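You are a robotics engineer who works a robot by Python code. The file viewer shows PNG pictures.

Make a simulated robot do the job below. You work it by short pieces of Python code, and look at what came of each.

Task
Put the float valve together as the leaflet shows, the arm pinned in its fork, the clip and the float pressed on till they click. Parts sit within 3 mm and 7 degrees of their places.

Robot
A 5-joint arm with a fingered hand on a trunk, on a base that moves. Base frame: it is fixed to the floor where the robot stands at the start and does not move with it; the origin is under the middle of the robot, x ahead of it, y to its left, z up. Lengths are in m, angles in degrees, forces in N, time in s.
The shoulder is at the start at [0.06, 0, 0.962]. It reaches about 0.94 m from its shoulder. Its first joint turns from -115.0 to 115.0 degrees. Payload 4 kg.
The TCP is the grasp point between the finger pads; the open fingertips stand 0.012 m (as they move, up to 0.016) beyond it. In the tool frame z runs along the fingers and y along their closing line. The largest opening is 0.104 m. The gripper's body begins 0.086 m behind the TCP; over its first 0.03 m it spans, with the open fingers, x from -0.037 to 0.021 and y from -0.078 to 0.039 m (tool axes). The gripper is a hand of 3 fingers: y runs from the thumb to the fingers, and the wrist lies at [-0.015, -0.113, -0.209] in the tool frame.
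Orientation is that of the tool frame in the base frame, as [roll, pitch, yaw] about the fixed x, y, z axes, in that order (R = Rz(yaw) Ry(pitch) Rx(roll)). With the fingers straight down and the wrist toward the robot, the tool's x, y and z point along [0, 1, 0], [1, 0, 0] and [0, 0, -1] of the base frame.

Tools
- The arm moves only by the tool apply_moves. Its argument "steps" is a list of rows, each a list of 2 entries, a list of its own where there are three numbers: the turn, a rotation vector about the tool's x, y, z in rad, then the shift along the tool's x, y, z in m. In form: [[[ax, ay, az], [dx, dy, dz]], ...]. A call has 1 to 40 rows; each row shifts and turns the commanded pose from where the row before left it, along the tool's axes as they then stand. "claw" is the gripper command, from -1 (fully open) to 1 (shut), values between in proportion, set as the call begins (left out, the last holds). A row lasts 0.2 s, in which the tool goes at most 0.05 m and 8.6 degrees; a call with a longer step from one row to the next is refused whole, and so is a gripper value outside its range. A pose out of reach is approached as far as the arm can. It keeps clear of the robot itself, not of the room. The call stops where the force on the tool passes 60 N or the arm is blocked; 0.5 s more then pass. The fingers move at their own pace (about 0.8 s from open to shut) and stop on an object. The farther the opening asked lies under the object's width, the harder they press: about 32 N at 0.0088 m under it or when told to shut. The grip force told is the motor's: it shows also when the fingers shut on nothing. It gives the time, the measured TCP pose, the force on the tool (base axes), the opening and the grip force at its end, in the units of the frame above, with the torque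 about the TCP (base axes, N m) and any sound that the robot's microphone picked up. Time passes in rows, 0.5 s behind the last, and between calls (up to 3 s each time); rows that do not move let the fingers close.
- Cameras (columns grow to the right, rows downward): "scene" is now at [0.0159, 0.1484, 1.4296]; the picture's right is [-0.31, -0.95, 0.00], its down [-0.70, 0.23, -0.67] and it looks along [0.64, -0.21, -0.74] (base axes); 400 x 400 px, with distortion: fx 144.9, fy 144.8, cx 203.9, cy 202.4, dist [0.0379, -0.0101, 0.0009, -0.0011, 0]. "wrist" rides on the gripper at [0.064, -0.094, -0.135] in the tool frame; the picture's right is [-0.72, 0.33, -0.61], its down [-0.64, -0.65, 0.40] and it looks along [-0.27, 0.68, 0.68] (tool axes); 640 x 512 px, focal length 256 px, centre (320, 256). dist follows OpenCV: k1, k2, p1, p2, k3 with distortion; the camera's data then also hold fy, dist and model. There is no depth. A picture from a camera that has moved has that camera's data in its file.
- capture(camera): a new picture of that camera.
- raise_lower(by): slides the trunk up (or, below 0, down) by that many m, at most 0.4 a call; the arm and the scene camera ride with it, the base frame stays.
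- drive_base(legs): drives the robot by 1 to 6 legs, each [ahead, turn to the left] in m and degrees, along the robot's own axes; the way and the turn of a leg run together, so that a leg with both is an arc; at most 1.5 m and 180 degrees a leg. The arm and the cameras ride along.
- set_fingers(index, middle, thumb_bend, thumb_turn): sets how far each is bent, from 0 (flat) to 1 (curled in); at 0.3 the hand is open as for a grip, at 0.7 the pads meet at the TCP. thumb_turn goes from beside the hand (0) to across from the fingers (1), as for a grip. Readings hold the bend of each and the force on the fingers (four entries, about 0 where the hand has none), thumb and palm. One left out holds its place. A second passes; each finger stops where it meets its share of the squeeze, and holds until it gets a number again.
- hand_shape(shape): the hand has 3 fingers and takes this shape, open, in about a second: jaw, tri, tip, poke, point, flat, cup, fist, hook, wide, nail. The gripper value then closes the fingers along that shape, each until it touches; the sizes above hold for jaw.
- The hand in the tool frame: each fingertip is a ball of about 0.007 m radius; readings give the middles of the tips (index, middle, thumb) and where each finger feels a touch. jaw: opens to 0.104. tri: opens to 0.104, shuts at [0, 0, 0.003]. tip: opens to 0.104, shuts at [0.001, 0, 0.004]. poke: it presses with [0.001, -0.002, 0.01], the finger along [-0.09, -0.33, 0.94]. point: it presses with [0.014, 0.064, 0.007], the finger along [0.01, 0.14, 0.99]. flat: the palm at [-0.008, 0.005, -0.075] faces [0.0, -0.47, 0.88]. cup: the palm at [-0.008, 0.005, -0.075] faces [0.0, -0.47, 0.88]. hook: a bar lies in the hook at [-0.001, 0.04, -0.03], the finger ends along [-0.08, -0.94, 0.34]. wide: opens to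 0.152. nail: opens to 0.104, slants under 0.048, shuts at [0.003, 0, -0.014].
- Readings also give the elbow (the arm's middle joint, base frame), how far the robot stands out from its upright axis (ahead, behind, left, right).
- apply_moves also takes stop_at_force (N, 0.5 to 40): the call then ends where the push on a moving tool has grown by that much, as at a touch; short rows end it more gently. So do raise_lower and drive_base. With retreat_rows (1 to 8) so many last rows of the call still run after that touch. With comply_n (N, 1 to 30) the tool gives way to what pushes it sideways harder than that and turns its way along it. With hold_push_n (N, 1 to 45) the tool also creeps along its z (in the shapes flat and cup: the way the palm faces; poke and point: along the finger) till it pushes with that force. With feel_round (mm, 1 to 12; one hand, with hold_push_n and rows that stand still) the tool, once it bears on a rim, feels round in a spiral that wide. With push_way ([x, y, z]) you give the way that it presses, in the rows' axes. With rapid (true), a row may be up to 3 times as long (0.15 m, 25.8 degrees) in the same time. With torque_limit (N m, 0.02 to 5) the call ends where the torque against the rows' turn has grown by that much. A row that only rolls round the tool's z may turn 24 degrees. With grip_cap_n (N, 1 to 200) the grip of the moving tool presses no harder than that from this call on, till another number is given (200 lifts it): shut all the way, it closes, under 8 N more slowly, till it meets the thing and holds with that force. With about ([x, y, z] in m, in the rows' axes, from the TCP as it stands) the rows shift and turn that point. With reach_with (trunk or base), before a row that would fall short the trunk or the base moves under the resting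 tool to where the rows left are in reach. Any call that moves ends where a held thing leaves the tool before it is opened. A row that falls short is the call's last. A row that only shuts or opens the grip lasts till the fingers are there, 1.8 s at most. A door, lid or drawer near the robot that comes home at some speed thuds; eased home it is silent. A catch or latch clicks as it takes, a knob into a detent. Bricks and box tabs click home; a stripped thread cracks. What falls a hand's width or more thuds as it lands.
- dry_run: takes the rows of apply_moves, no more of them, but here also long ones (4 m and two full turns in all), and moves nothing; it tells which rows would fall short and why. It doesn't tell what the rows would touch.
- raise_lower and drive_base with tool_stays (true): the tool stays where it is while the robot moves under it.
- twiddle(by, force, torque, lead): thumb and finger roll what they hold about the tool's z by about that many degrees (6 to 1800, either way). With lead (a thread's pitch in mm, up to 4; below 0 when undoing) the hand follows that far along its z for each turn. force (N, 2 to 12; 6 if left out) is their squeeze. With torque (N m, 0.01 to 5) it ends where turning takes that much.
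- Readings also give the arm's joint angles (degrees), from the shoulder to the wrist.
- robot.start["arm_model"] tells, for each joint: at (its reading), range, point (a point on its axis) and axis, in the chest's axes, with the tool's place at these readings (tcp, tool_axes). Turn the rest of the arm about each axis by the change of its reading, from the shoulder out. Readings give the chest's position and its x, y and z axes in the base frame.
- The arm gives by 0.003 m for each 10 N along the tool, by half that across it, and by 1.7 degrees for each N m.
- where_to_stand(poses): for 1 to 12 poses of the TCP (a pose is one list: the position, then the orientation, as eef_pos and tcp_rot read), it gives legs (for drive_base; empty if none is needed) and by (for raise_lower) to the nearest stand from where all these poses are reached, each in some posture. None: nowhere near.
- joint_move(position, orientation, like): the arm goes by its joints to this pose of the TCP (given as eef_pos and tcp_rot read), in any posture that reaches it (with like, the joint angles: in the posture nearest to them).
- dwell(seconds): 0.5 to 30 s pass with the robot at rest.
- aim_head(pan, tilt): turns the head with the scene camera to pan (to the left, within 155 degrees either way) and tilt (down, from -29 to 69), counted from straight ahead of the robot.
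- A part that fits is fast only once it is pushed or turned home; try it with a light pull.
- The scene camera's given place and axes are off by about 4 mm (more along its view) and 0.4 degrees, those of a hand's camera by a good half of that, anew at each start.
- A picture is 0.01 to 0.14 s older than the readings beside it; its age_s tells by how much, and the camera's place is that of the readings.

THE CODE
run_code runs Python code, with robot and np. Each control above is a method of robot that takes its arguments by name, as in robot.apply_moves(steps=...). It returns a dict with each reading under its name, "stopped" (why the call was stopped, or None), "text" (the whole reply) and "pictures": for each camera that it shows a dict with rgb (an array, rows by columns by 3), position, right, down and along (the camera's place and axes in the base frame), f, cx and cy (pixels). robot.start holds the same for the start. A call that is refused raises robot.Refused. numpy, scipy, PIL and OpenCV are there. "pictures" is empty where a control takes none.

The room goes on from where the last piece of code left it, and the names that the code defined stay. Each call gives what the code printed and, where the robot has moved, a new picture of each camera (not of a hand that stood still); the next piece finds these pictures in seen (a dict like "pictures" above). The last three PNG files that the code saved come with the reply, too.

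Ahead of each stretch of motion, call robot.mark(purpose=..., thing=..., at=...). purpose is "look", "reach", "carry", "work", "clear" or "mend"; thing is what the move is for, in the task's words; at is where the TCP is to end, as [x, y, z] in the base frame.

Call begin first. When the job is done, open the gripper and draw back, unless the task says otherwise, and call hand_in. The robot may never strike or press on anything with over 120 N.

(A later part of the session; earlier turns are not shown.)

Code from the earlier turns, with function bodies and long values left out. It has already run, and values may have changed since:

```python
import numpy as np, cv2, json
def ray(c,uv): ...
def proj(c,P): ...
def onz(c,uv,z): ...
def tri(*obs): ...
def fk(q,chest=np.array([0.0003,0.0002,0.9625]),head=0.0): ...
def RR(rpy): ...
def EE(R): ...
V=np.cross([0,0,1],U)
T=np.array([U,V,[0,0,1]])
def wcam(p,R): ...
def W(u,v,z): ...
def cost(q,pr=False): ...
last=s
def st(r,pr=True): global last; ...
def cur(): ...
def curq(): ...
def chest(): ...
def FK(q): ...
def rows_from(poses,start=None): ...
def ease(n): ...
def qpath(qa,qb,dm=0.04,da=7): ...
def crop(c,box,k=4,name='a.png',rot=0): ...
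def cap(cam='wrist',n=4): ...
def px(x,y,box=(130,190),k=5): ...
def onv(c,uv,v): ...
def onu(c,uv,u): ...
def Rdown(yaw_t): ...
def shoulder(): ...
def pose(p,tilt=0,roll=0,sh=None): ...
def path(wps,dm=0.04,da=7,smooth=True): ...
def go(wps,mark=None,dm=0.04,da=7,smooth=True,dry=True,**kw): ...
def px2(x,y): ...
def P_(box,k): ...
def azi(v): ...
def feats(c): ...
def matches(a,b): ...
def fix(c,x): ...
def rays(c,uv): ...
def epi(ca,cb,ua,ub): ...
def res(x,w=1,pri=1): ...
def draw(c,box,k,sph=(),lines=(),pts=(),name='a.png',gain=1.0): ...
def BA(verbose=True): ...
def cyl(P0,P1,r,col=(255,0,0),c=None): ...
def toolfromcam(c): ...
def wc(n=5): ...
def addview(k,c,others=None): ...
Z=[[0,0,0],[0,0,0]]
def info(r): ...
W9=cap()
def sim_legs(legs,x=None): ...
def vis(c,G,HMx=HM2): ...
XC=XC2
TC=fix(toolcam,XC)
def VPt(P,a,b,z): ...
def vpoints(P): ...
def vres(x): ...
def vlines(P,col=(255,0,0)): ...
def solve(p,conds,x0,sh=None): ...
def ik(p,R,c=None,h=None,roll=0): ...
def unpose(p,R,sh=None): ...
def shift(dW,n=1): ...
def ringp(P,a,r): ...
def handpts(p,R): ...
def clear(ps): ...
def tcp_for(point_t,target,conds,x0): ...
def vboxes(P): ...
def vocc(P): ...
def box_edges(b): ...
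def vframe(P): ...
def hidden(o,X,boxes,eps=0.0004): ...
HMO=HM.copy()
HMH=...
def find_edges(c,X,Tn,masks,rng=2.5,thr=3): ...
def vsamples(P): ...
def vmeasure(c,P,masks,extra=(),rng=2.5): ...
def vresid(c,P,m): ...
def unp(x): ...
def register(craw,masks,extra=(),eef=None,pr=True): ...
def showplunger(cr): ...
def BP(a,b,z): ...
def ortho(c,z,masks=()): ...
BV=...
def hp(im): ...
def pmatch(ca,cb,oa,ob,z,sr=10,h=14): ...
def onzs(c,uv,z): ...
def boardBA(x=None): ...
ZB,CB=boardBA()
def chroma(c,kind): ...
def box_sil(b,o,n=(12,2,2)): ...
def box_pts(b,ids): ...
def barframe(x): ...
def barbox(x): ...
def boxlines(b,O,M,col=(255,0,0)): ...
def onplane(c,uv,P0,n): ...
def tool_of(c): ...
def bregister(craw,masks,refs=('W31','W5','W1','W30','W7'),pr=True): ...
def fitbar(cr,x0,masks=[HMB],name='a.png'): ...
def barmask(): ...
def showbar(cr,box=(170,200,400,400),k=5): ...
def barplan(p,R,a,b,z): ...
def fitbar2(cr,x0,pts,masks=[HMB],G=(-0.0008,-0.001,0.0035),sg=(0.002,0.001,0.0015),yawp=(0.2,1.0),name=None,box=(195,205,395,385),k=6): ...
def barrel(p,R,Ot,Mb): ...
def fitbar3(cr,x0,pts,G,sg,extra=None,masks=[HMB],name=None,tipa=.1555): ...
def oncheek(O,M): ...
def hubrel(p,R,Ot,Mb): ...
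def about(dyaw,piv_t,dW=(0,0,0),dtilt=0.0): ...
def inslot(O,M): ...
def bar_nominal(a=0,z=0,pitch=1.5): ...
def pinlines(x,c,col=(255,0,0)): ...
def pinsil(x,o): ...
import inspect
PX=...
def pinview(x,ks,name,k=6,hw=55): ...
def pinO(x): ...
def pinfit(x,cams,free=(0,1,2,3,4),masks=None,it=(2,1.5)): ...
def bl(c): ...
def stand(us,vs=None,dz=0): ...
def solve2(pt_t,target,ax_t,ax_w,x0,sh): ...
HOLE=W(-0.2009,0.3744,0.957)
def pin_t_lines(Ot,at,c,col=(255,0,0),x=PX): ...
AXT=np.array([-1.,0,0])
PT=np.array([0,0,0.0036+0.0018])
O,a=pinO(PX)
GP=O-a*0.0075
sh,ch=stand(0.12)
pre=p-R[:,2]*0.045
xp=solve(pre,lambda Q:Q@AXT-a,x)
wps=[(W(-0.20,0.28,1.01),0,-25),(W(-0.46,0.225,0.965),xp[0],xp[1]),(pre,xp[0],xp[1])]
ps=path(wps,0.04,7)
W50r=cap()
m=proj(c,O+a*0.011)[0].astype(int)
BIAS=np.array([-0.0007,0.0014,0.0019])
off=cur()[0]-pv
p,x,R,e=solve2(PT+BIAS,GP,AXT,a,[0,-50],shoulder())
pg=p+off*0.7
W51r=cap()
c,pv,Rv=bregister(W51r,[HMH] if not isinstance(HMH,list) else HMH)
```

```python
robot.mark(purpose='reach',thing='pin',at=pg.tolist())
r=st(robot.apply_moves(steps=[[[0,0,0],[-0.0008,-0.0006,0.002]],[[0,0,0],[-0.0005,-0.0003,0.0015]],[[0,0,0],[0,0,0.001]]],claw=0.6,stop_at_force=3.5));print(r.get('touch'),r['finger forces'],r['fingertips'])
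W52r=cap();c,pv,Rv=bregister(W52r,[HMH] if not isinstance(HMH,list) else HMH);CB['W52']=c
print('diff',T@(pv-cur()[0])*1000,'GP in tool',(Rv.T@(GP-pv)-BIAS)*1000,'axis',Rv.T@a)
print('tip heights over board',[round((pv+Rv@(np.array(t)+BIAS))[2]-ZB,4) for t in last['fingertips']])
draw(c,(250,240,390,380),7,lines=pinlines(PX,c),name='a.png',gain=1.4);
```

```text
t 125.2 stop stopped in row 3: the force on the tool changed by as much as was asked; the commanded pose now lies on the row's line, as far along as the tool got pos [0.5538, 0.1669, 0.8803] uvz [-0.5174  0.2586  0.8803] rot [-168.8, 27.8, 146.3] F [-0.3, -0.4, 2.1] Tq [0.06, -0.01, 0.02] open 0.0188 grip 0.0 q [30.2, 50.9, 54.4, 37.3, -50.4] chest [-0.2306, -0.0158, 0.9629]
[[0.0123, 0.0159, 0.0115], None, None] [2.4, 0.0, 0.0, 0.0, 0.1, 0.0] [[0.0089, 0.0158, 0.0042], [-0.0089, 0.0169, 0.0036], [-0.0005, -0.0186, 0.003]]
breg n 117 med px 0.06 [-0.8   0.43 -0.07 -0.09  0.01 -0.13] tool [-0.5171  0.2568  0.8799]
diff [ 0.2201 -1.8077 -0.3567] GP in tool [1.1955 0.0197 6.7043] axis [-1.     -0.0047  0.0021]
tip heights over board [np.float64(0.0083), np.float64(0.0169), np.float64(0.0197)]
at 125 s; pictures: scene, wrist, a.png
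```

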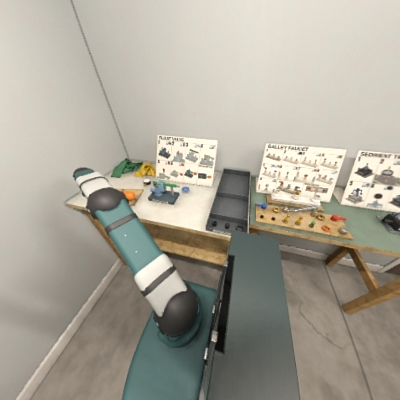

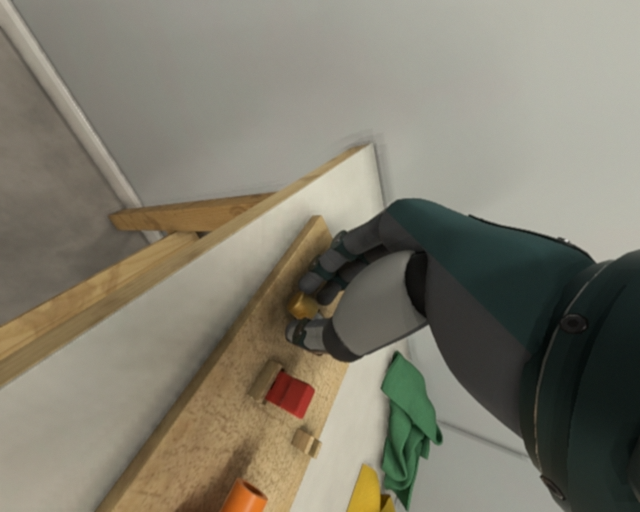

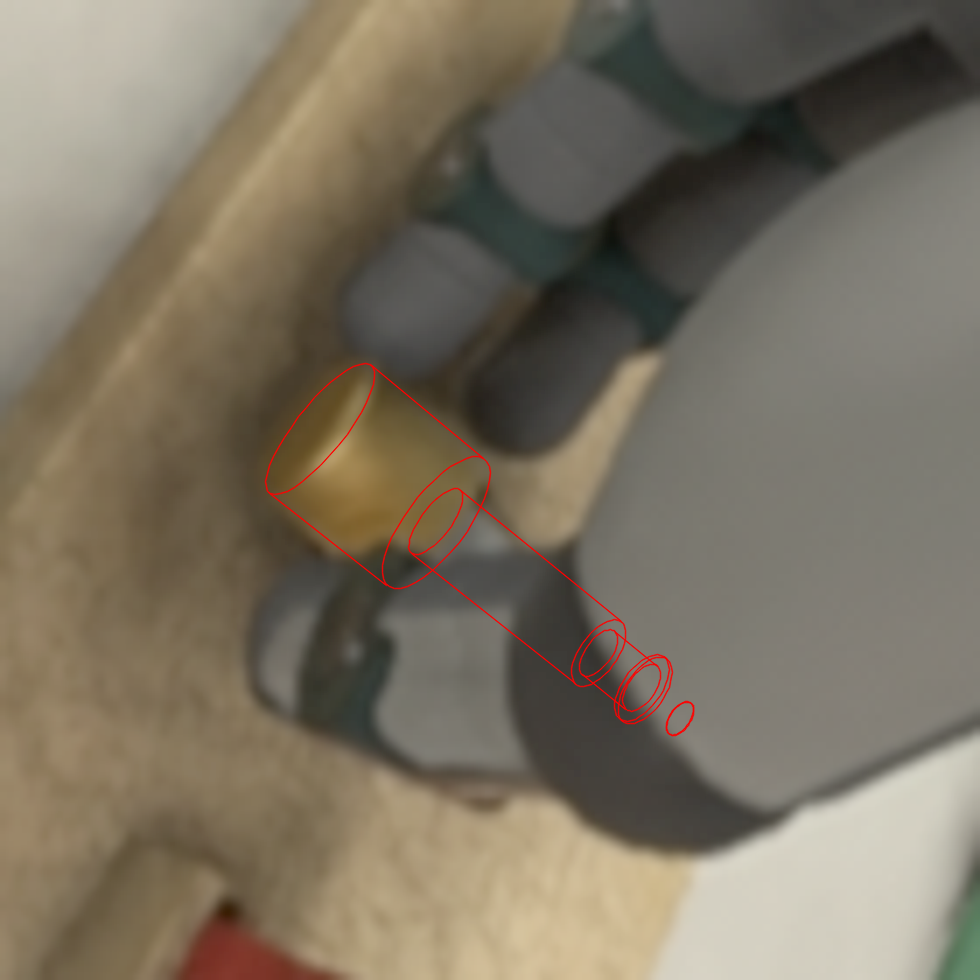

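```python
robot.mark(purpose='reach',thing='pin',at=cur()[0].tolist())
r=st(robot.apply_moves(steps=[Z]*3,claw=1,grip_cap_n=18));print(r.get('touch'),r['finger forces'],r['fingertips'])
W53r=cap();c,pv,Rv=bregister(W53r,[HMH] if not isinstance(HMH,list) else HMH);CB['W53']=c
print('diff',T@(pv-cur()[0])*1000,'GP in tool',(Rv.T@(GP-pv)-BIAS)*1000,'axis',Rv.T@a)
draw(c,(270,265,350,345),12,lines=pinlines(PX,c),name='a.png',gain=1.4);
```

```text
t 126.5 stop None pos [0.5534, 0.1674, 0.8808] uvz [-0.5174  0.258   0.8808] rot [-168.8, 27.8, 146.3] F [-0.5, 0.4, 3.5] Tq [-0.04, -0.02, -0.01] open 0.0091 grip 18.4 q [30.2, 50.9, 54.5, 37.3, -50.4] chest [-0.2308, -0.0156, 0.9629]
[[0.0096, 0.0065, 0.0051], [-0.0082, 0.0086, 0.008], [0.0002, -0.0077, 0.0059]] [8.5, 8.3, 0.0, 0.0, 14.4, 0.1] [[0.0093, 0.0119, 0.0044], [-0.0095, 0.0108, 0.0025], [0.0, -0.0111, 0.0029]]
breg n 121 med px 0.05 [-0.83  0.3  -0.14 -0.09  0.01 -0.12] tool [-0.5172  0.2564  0.8804]
diff [ 0.1746 -1.6053 -0.3758] GP in tool [ 1.0697 -0.0527  7.3439] axis [-1.     -0.0051  0.0027]
at 127 s; pictures: scene, wrist, a.png
```

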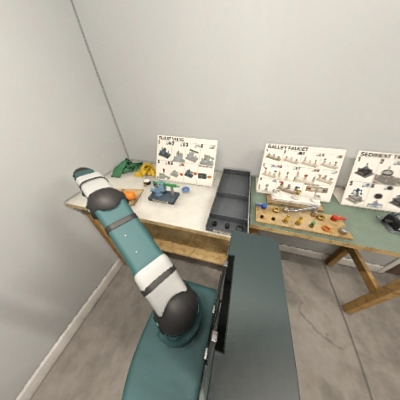

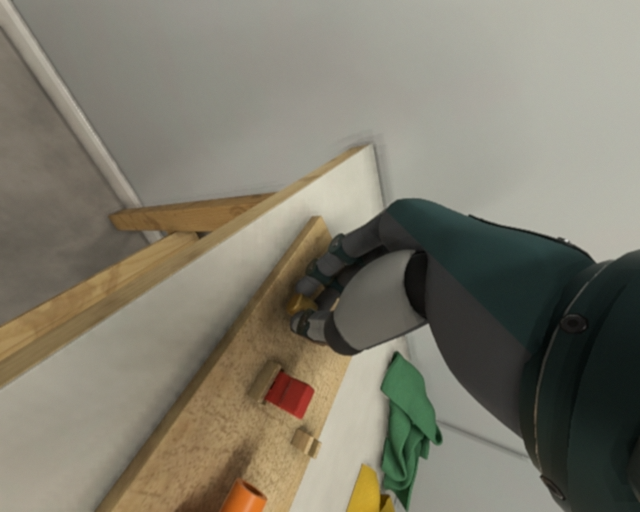

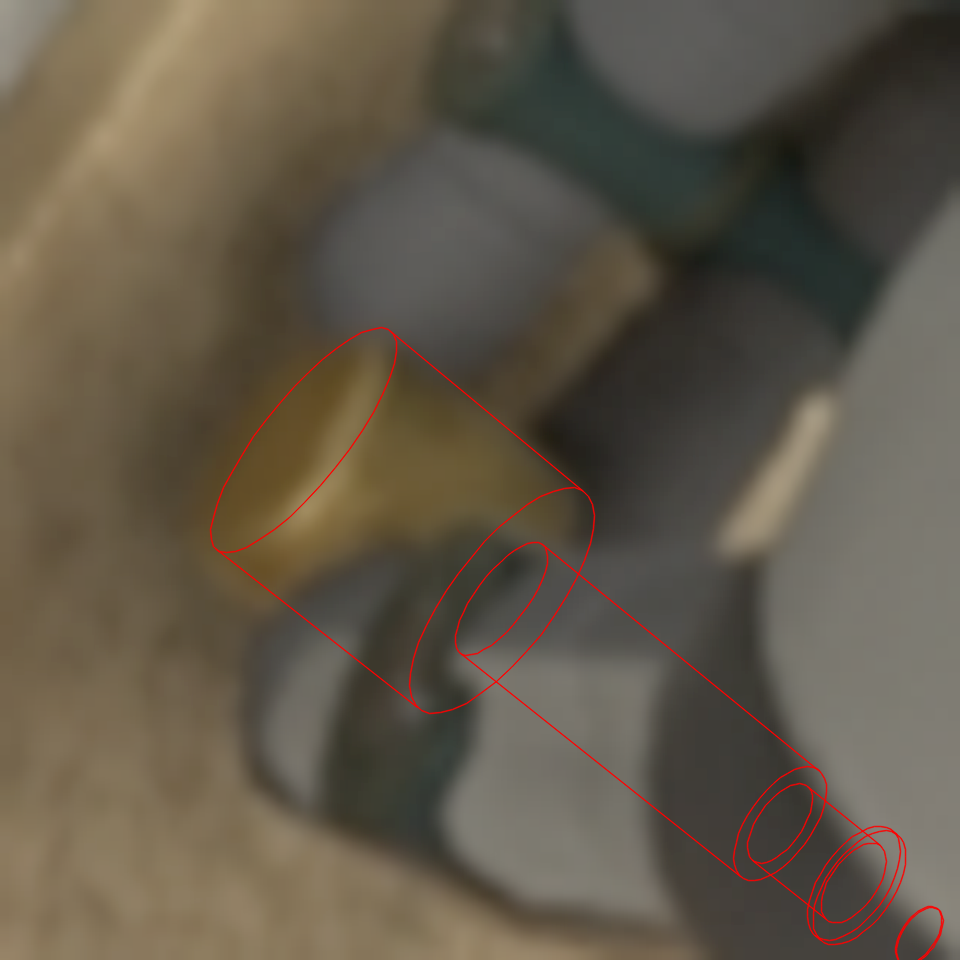

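```python
rs=[robot.capture(camera='wrist') for i in range(12)]
print(rs[0].keys())
for r_ in rs[:4]: print(r_.get('touch'),r_.get('time'))
cl=dict(TC);cl['rgb']=np.clip(np.mean([x['pictures']['wrist']['rgb'].astype(float) for x in rs],0)+.5,0,255).astype(np.uint8)
draw(cl,(275,275,335,335),16,name='a.png',gain=1.7);
c2=dict(TC);c2['rgb']=W52r['rgb'];draw(c2,(275,275,335,335),16,name='b.png',gain=1.7);
```

```text
dict_keys(['stopped', 'text', 'taken', 'pictures'])
None None
None None
None None
None None
at 127 s; pictures: a.png, b.png
```

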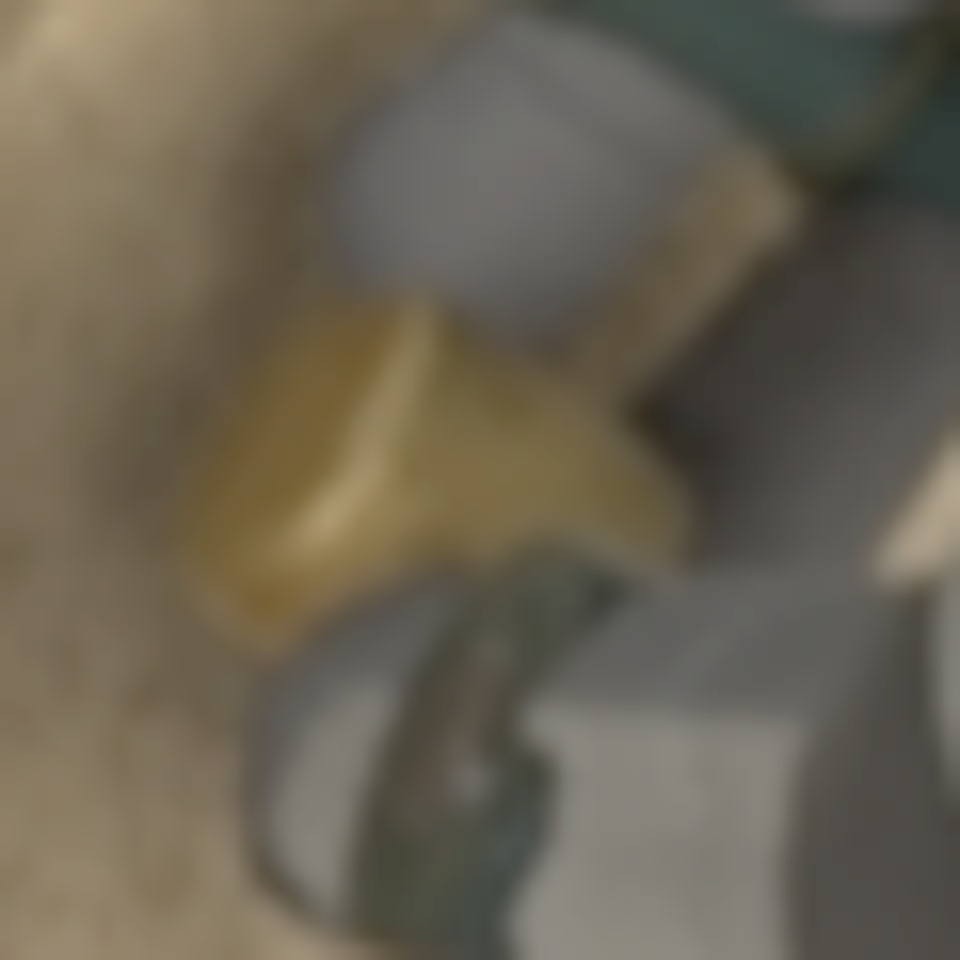

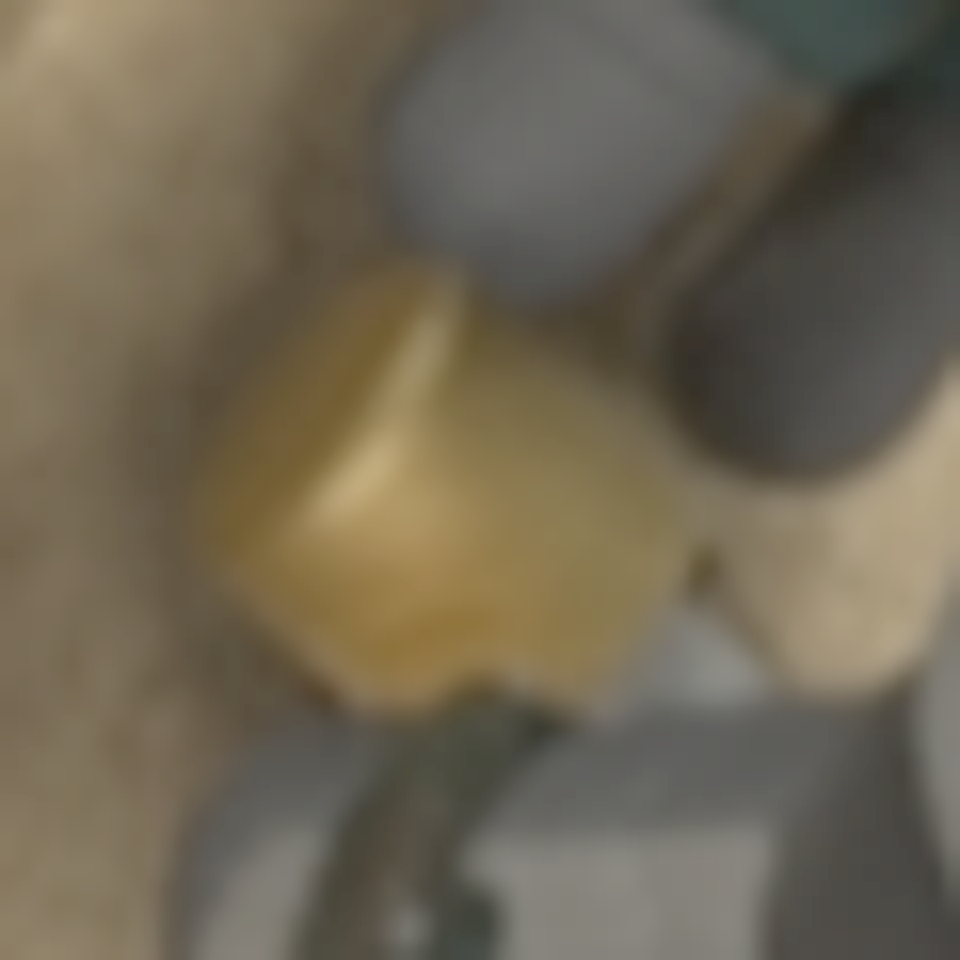

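```python
robot.mark(purpose='carry',thing='pin',at=(cur()[0]+[0,0,0.012]).tolist())
r=st(robot.apply_moves(steps=shift([0,0,0.004],2)+shift([0,0,0.008],2)));print(r.get('touch'),r['finger forces'],r['fingertips'])
W54r=cap(n=10);cl=dict(TC);cl['rgb']=W54r['rgb'];draw(cl,(275,275,335,335),16,name='a.png',gain=1.7);draw(cl,(250,240,410,400),6,name='b.png',gain=1.4);
```

```text
t 128.1 stop stopped in row 4: the held thing left the tool; the commanded pose is now the measured one pos [0.5534, 0.1686, 0.8907] uvz [-0.5182  0.2571  0.8907] rot [-168.7, 27.8, 146.4] F [0.2, -0.3, 0.0] Tq [0.01, -0.01, -0.01] open 0.0 grip 6.0 q [30.3, 50.7, 53.3, 38.8, -50.5] chest [-0.2305, -0.0157, 0.9628]
None [0.1, 0.1, 0.0, 0.0, 0.0, 0.0] [[0.0078, 0.0043, 0.0037], [-0.0089, 0.0046, 0.0036], [0.0003, -0.0065, 0.0026]]
at 128 s; pictures: scene, wrist, a.png, b.png
```

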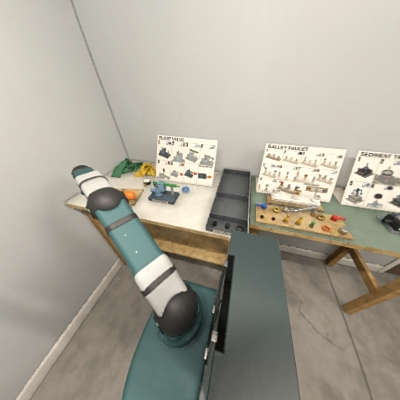

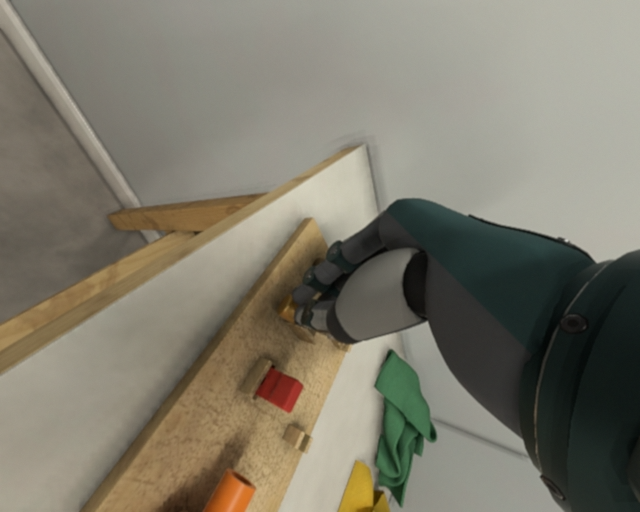

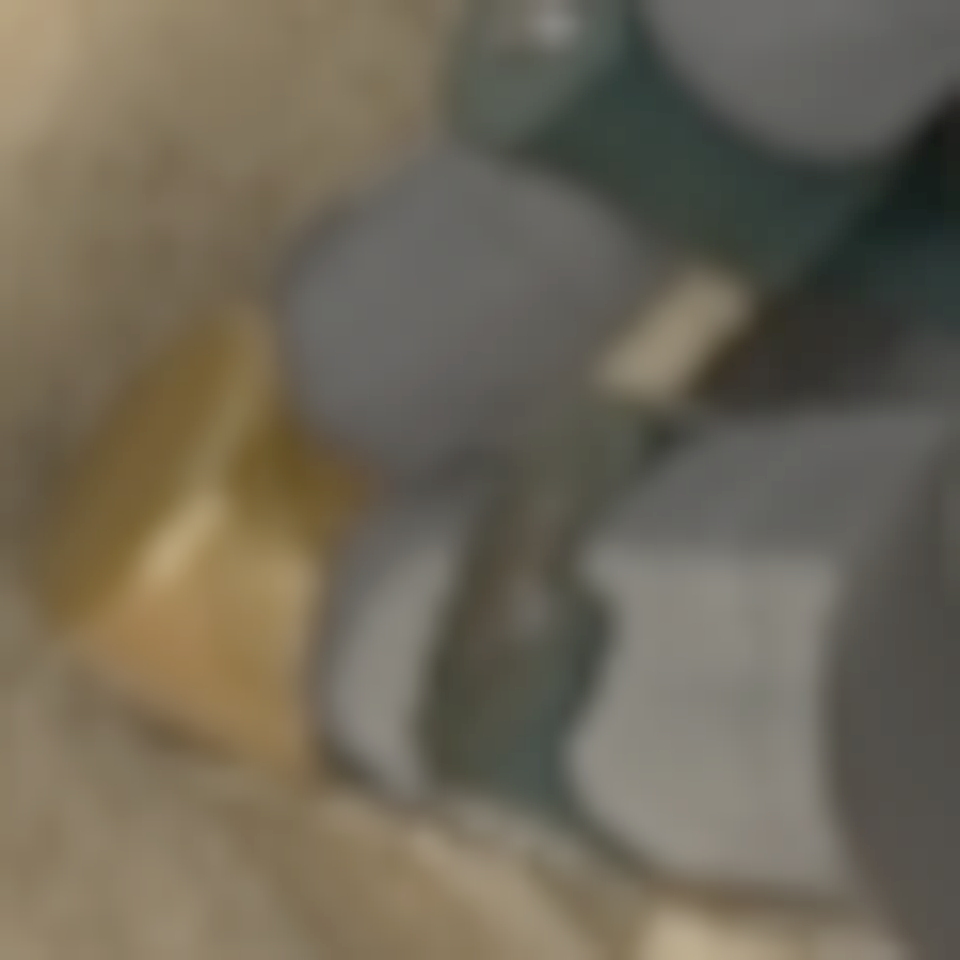

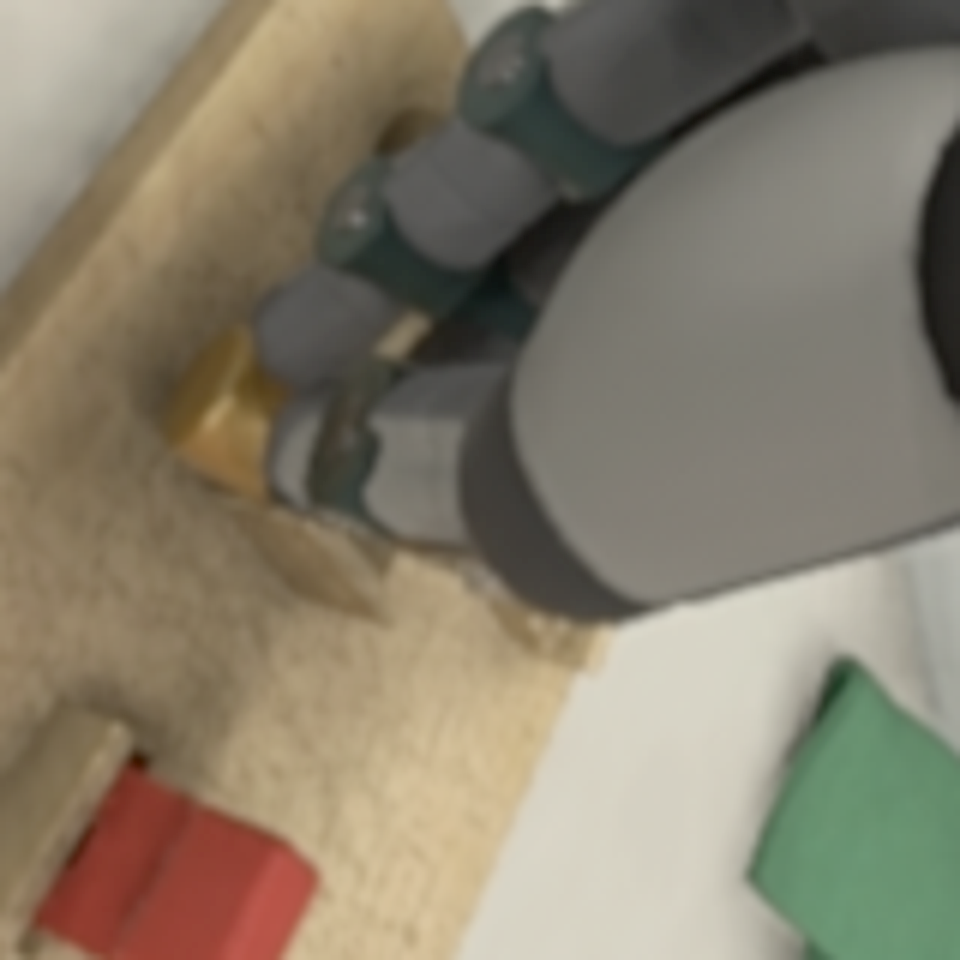

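```python
c,pv,Rv=bregister(W54r,[HMH] if not isinstance(HMH,list) else HMH);CB['W54']=c
draw(c,(260,275,350,365),11,lines=pinlines(PX,c),name='a.png',gain=1.5)
cl=dict(TC);cl['rgb']=W9['rgb'];L=[]
for dth,col in ((25,(255,0,0)),(40,(0,255,0)),(55,(0,0,255))):
    at=np.array([-np.cos(np.radians(dth)),0,np.sin(np.radians(dth))]);L+=pin_t_lines(np.array([0,0,0.0036])+BIAS+at*0.008,at,cl,col)
draw(cl,(250,260,380,390),8,lines=L,name='b.png',gain=1.4)
for us in (0.119,0.05,0.0,-0.05):
  for dth in (20,30,40,50):
    sh,ch=stand(us);axt=np.array([-np.cos(np.radians(dth)),0,np.sin(np.radians(dth))]);pt=np.array([0,0,0.0036])
    p,x,R,e=solve2(pt,O-a*0.008,axt,a,[30,-60],sh)
    q=ik(p,R,ch,chest()[1],x[1]);pe=np.linalg.norm(fk(q,ch,chest()[1])[0]-p)
    s='us %.2f dth %d pick %s e %.3f gam %.1f q %s pe %.3f clear %s cam %s'%(us,dth,x.round(1),e,np.degrees(np.arcsin(-R[2,1])),q,pe,clear([(p,R)]),(T@(p+R@TC['position'])).round(3))
    p,x,R,e=solve2(pt,HOLE-V*0.03,axt,V,[0,x[1]],sh);q=ik(p,R,ch,chest()[1],x[1])
    print(s,'| place',x.round(1),'e %.3f'%e,'y',(T@R[:,1]).round(2),q)
```

```text
breg n 132 med px 0.05 [-2.22 -1.25 -1.65  0.07 -0.06 -0.27] tool [-0.5167  0.2549  0.8899]
us 0.12 dth 20 pick [ 21.5 -60.4] e 0.000 gam -1.2 q [ 43.6  13.5 129.6 -20.8 -68.1] pe 0.003 clear [np.float64(0.039)] cam [-0.391  0.139  0.916] | place [-17.3 -64.9] e 0.000 y [-0.89 -0.   -0.45] [ 78.9   8.8 104.2  49.1 -89. ]
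us 0.12 dth 30 pick [ 32.1 -64.4] e 0.000 gam -6.2 q [ 43.4  16.2 135.3 -40.1 -69.9] pe 0.004 clear [np.float64(0.024)] cam [-0.383  0.139  0.881] | place [ -7.4 -69.3] e 0.000 y [-0.92 -0.   -0.38] [ 78.7   3.4 113.   36.5 -91.9]
us 0.12 dth 40 pick [ 43.  -67.9] e 0.000 gam -11.1 q [ 43.3  22.1 138.6 -60.4 -70.9] pe 0.004 clear [np.float64(0.008)] cam [-0.382  0.143  0.845] | place [  2.5 -73.3] e 0.000 y [-0.95 -0.   -0.32] [ 78.5  -1.1 121.4  23.  -93.7]
us 0.12 dth 50 pick [ 54.2 -70.7] e 0.000 gam -16.1 q [ 43.3  30.7 139.  -80.8 -71. ] pe 0.004 clear [np.float64(-0.074)] cam [-0.388  0.15   0.81 ] | place [ 12.5 -77.1] e 0.000 y [-0.97  0.   -0.26] [ 78.3  -4.3 129.5   8.3 -94.6]
us 0.05 dth 20 pick [ 19.4 -62.7] e 0.000 gam 1.6 q [ 48.8   7.5 136.7 -19.5 -72.3] pe 0.004 clear [np.float64(0.039)] cam [-0.396  0.135  0.92 ] | place [-18.6 -70.8] e 0.000 y [-0.87 -0.   -0.49] [ 86.7   8.5 104.5  50.5 -97.3]
us 0.05 dth 30 pick [ 29.7 -67. ] e 0.000 gam -2.8 q [ 48.6  10.2 142.5 -38.5 -74.2] pe 0.005 clear [np.float64(0.028)] cam [-0.388  0.135  0.887] | place [ -9.4 -75.6] e 0.000 y [-0.9  -0.   -0.44] [  86.6    3.4  112.7   39.1 -100.6]
us 0.05 dth 40 pick [ 40.1 -70.8] e 0.000 gam -7.0 q [ 48.5  16.4 146.1 -58.9 -75.2] pe 0.005 clear [np.float64(0.013)] cam [-0.385  0.138  0.853] | place [ -0.3 -80.3] e 0.000 y [-0.92 -0.   -0.4 ] [  86.4   -0.8  120.4   27.  -103.3]
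us 0.05 dth 50 pick [ 50.5 -74.2] e 0.000 gam -11.0 q [ 48.4  25.4 147.  -79.8 -75.7] pe 0.006 clear [np.float64(-0.002)] cam [-0.388  0.145  0.819] | place [  8.5 -85.2] e 0.000 y [-0.93  0.   -0.37] [  86.2   -4.   127.8   14.2 -105.6]
us 0.00 dth 20 pick [ 17.9 -64.7] e 0.000 gam 3.8 q [ 53.2   3.4 140.9 -17.8 -76. ] pe 0.004 clear [np.float64(0.036)] cam [-0.401  0.132  0.924] | place [-19.3 -75.5] e 0.000 y [-0.86 -0.   -0.51] [  92.5    9.1  103.8   51.5 -103.3]
us 0.00 dth 30 pick [ 27.9 -69.2] e 0.000 gam -0.1 q [ 53.    6.  146.8 -36.5 -77.8] pe 0.005 clear [np.float64(0.03)] cam [-0.391  0.131  0.891] | place [-10.6 -80.6] e 0.000 y [-0.88 -0.   -0.48] [  92.4    4.3  111.6   40.7 -107.1]
us 0.00 dth 40 pick [ 37.9 -73.2] e 0.000 gam -3.7 q [ 52.8  12.2 150.6 -56.9 -78.9] pe 0.006 clear [np.float64(0.016)] cam [-0.388  0.134  0.858] | place [ -2.1 -85.8] e 0.000 y [-0.89 -0.   -0.46] [  92.2    0.3  119.    29.4 -110.4]
us 0.00 dth 50 pick [ 47.8 -77.1] e 0.000 gam -7.1 q [ 52.7  21.6 152.  -78.  -79.6] pe 0.007 clear [np.float64(0.003)] cam [-0.389  0.141  0.826] | place [  6.1 -91.5] e 0.000 y [-0.89 -0.   -0.45] [  92.1   -2.9  126.    17.6 -113.6]
us -0.05 dth 20 pick [ 16.3 -67. ] e 0.000 gam 6.3 q [ 58.1  -0.3 144.3 -15.5 -80.2] pe 0.005 clear [np.float64(0.034)] cam [-0.406  0.129  0.927] | place [-20.  -80.5] e 0.000 y [-0.84 -0.   -0.54] [  98.2   10.4  102.2   52.5 -109.3]
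us -0.05 dth 30 pick [ 26.  -71.6] e 0.000 gam 2.8 q [ 57.9   2.1 150.2 -33.7 -81.9] pe 0.006 clear [np.float64(0.028)] cam [-0.396  0.128  0.896] | place [-11.6 -86. ] e 0.000 y [-0.85 -0.   -0.52] [  98.1    5.8  109.7   42.1 -113.5]
us -0.05 dth 40 pick [ 35.6 -76. ] e 0.000 gam -0.3 q [ 57.7   8.2 154.4 -53.9 -83.1] pe 0.007 clear [np.float64(0.02)] cam [-0.391  0.131  0.864] | place [ -3.5 -91.7] e 0.000 y [-0.86 -0.   -0.51] [  98.1    1.9  116.9   31.4 -117.4]
us -0.05 dth 50 pick [ 45.1 -80.3] e 0.000 gam -2.9 q [ 57.6  17.8 156.1 -75.3 -84.1] pe 0.008 clear [np.float64(0.007)] cam [-0.391  0.137  0.833] | place [  4.1 -98. ] e 0.000 y [-0.85 -0.   -0.53] [  98.    -1.1  123.6   20.4 -121.5]
at 128 s; pictures: a.png, b.png
```

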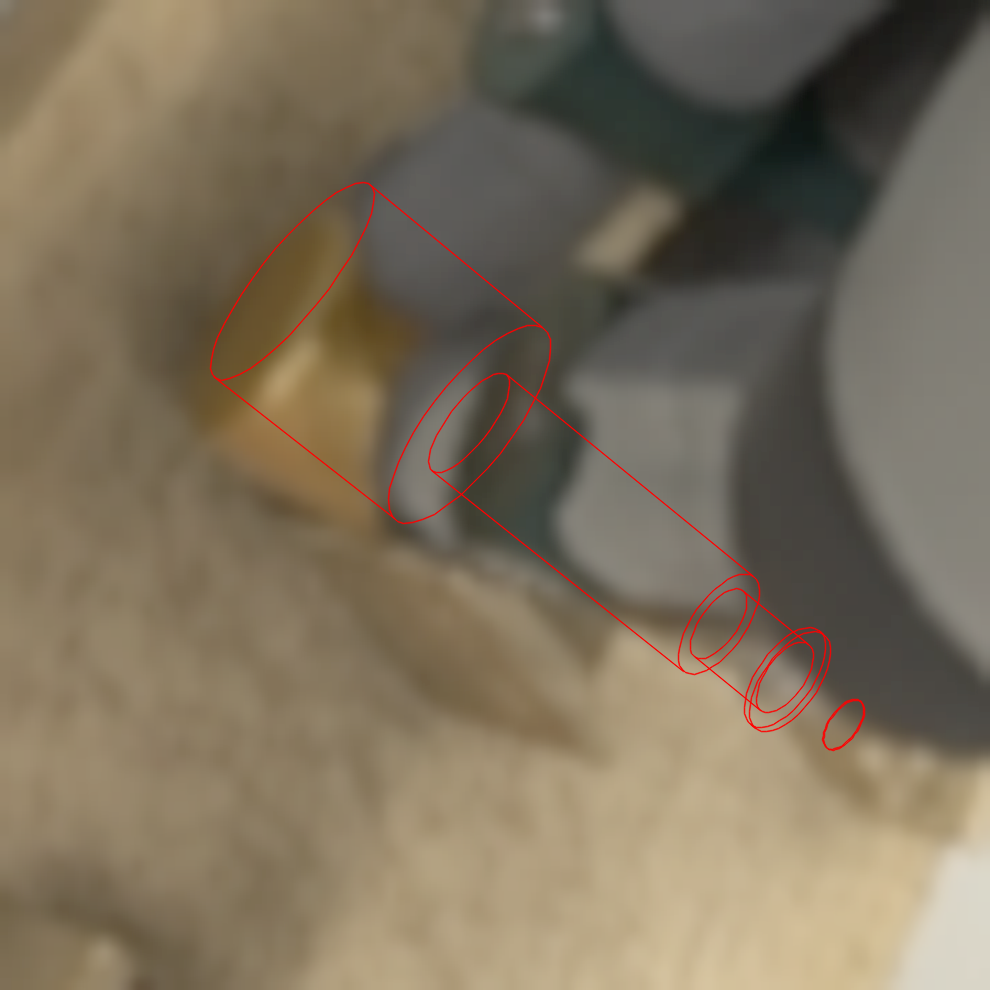

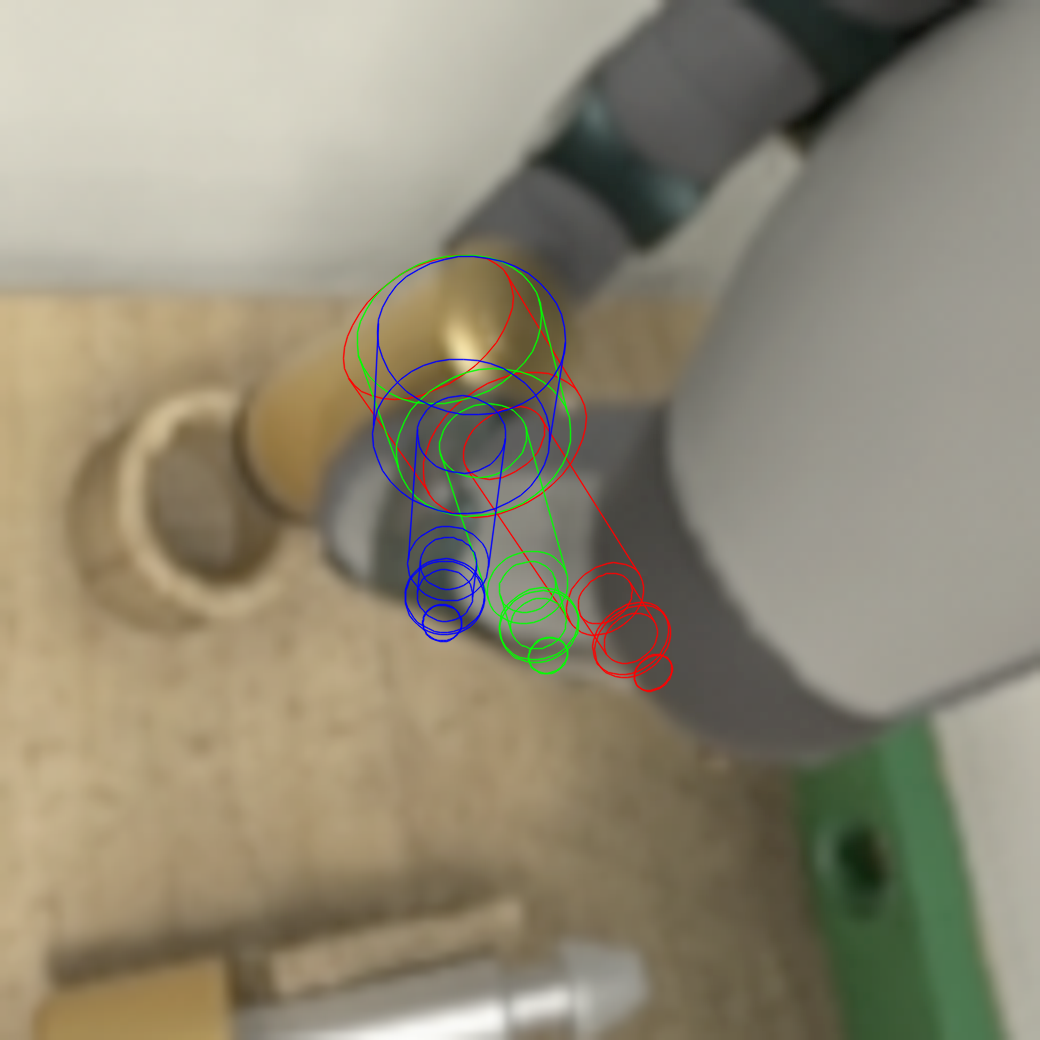

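```python
def stand(us,vs=None,dz=0):
    sh=shoulder().copy();t=T@sh;t[0]=us;t[2]+=dz
    if vs is not None: t[1]=vs
    sh=W(*t);return sh,sh-shoulder()+chest()[0]
dth=15;AXT=np.array([-np.cos(np.radians(dth)),0,np.sin(np.radians(dth))]);PT=np.array([0.0002,0,0.0035])
GP=O-a*0.007-[0,0,0.0013]
p,x,R,e=solve2(PT+BIAS,GP,AXT,a,[20,-58],shoulder());print(x,np.degrees(np.arcsin(-R[2,1])),ik(p,R,roll=x[1]))
p2,x2,R2,e=solve2(PT,HOLE-V*0.03,AXT,V,[-20,-60],shoulder());print(x2,ik(p2,R2,roll=x2[1]))
pre=p-R[:,2]*0.035+[0,0,0.012];xp=solve(pre,lambda Q:Q@AXT-a,x)
r=go([(cur()[0]+[0,0,0.008]-cur()[1][:,2]*0.006,3,-51),(pre,xp[0],xp[1])],mark=('mend','pin'),dm=0.02,da=5)
r=st(robot.hand_shape(shape='tip'));print(r['fingertips'])
W55r=cap(n=8);c,pv,Rv=bregister(W55r,[HMO] if not isinstance(HMO,list) else HMO);CB['W55']=c
print('diff',T@(pv-cur()[0])*1000)
m=proj(c,O+a*0.011)[0].astype(int);draw(c,(m[0]-45,m[1]-45,m[0]+45,m[1]+45),11,lines=pinlines(PX,c),name='a.png',gain=1.3);draw(c,(m[0]-45,m[1]-45,m[0]+45,m[1]+45),11,name='b.png',gain=1.3);print(m)
```

```text
[ 16.1109 -58.1489] 1.3840626872466764 [ 30.1  42.5  77.8   6.6 -58.2]
[-22.2661 -62.6109] [ 53.7  29.6  73.6  62.1 -62.6]
t 129.6 stop None pos [0.5335, 0.1808, 0.9127] uvz [-0.5121  0.2346  0.9127] rot [180.0, 42.7, 145.9] F [-0.2, 0.8, -0.3] Tq [0.01, 0.0, 0.02] open 0.0 grip 17.9 q [28.6, 37.0, 81.0, 8.0, -56.8] chest [-0.2303, -0.0157, 0.9628]
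 rows 5 err mm [-0.8  0.8  0.4] deg [0.  0.1 0.1]
t 130.5 stop None pos [0.5333, 0.1808, 0.913] uvz [-0.512   0.2345  0.913 ] rot [180.0, 42.7, 145.9] F [-0.3, 0.4, -0.1] Tq [0.0, 0.0, 0.03] open 0.0938 grip 0.1 q [28.6, 37.0, 81.1, 7.9, -56.8] chest [-0.2304, -0.0157, 0.9628]
[[0.0021, 0.0567, 0.0032], [-0.0089, -0.0057, -0.0452], [0.0008, -0.056, 0.0025]]
Traceback (most recent call last):
  File "code120", line 12, in <module>
    W55r=cap(n=8);c,pv,Rv=bregister(W55r,[HMO] if not isinstance(HMO,list) else HMO);CB['W55']=c
                          ~~~~~~~~~^^^^^^^^^^^^^^^^^^^^^^^^^^^^^^^^^^^^^^^^^^^^^^^^^
  File "code74", line 18, in bregister
    X=np.vstack([m[0] for m in ms]);uv=np.vstack([m[1] for m in ms])
ValueError: need at least one array to concatenate
at 130 s; pictures: scene, wrist
```

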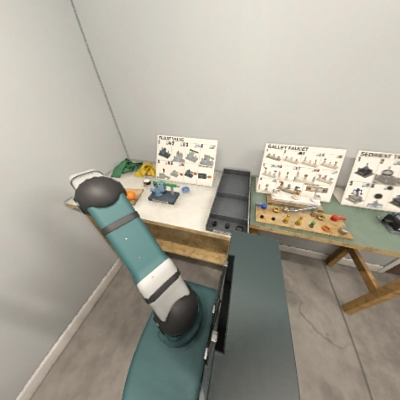

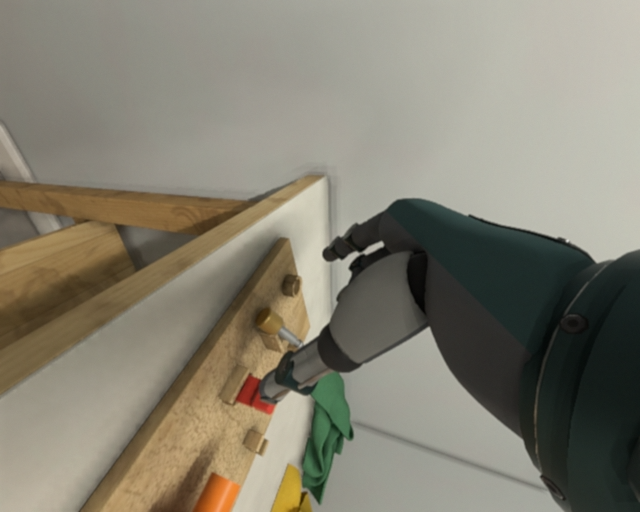

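```python
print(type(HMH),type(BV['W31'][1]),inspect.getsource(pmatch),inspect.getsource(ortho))
c=fix(W55r,XC);m=proj(c,O+a*0.011)[0].astype(int);print(m)
draw(c,(m[0]-45,m[1]-45,m[0]+45,m[1]+45),11,lines=pinlines(PX,c),name='a.png',gain=1.3);draw(c,(m[0]-45,m[1]-45,m[0]+45,m[1]+45),11,name='b.png',gain=1.3);
```

```text
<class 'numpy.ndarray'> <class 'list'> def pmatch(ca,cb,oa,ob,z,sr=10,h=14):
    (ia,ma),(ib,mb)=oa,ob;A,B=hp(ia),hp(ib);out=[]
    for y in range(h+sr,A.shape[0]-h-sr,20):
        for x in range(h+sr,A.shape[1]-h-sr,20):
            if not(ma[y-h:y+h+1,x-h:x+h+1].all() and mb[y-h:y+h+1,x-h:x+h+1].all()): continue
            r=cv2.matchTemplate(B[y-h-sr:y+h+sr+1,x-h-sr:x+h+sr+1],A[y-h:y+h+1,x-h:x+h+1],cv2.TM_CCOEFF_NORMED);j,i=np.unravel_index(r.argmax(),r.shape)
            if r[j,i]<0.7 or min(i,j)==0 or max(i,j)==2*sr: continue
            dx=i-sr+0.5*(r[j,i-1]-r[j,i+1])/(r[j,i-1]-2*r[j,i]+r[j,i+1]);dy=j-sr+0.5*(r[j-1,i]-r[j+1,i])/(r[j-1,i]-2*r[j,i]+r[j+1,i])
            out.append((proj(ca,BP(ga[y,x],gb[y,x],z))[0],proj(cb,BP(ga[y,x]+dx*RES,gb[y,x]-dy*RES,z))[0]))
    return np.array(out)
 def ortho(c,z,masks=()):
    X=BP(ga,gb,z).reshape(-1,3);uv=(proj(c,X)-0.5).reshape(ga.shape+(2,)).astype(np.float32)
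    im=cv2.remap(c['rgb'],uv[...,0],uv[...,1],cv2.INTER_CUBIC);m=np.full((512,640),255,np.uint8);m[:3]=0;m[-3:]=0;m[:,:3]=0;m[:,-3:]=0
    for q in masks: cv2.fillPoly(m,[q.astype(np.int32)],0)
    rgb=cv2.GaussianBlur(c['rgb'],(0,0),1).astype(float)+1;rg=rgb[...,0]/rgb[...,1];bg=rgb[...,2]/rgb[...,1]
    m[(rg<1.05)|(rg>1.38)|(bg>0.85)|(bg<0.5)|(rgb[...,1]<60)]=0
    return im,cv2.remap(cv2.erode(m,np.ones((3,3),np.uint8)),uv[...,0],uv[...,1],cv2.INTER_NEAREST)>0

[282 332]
at 130 s; pictures: a.png, b.png
```

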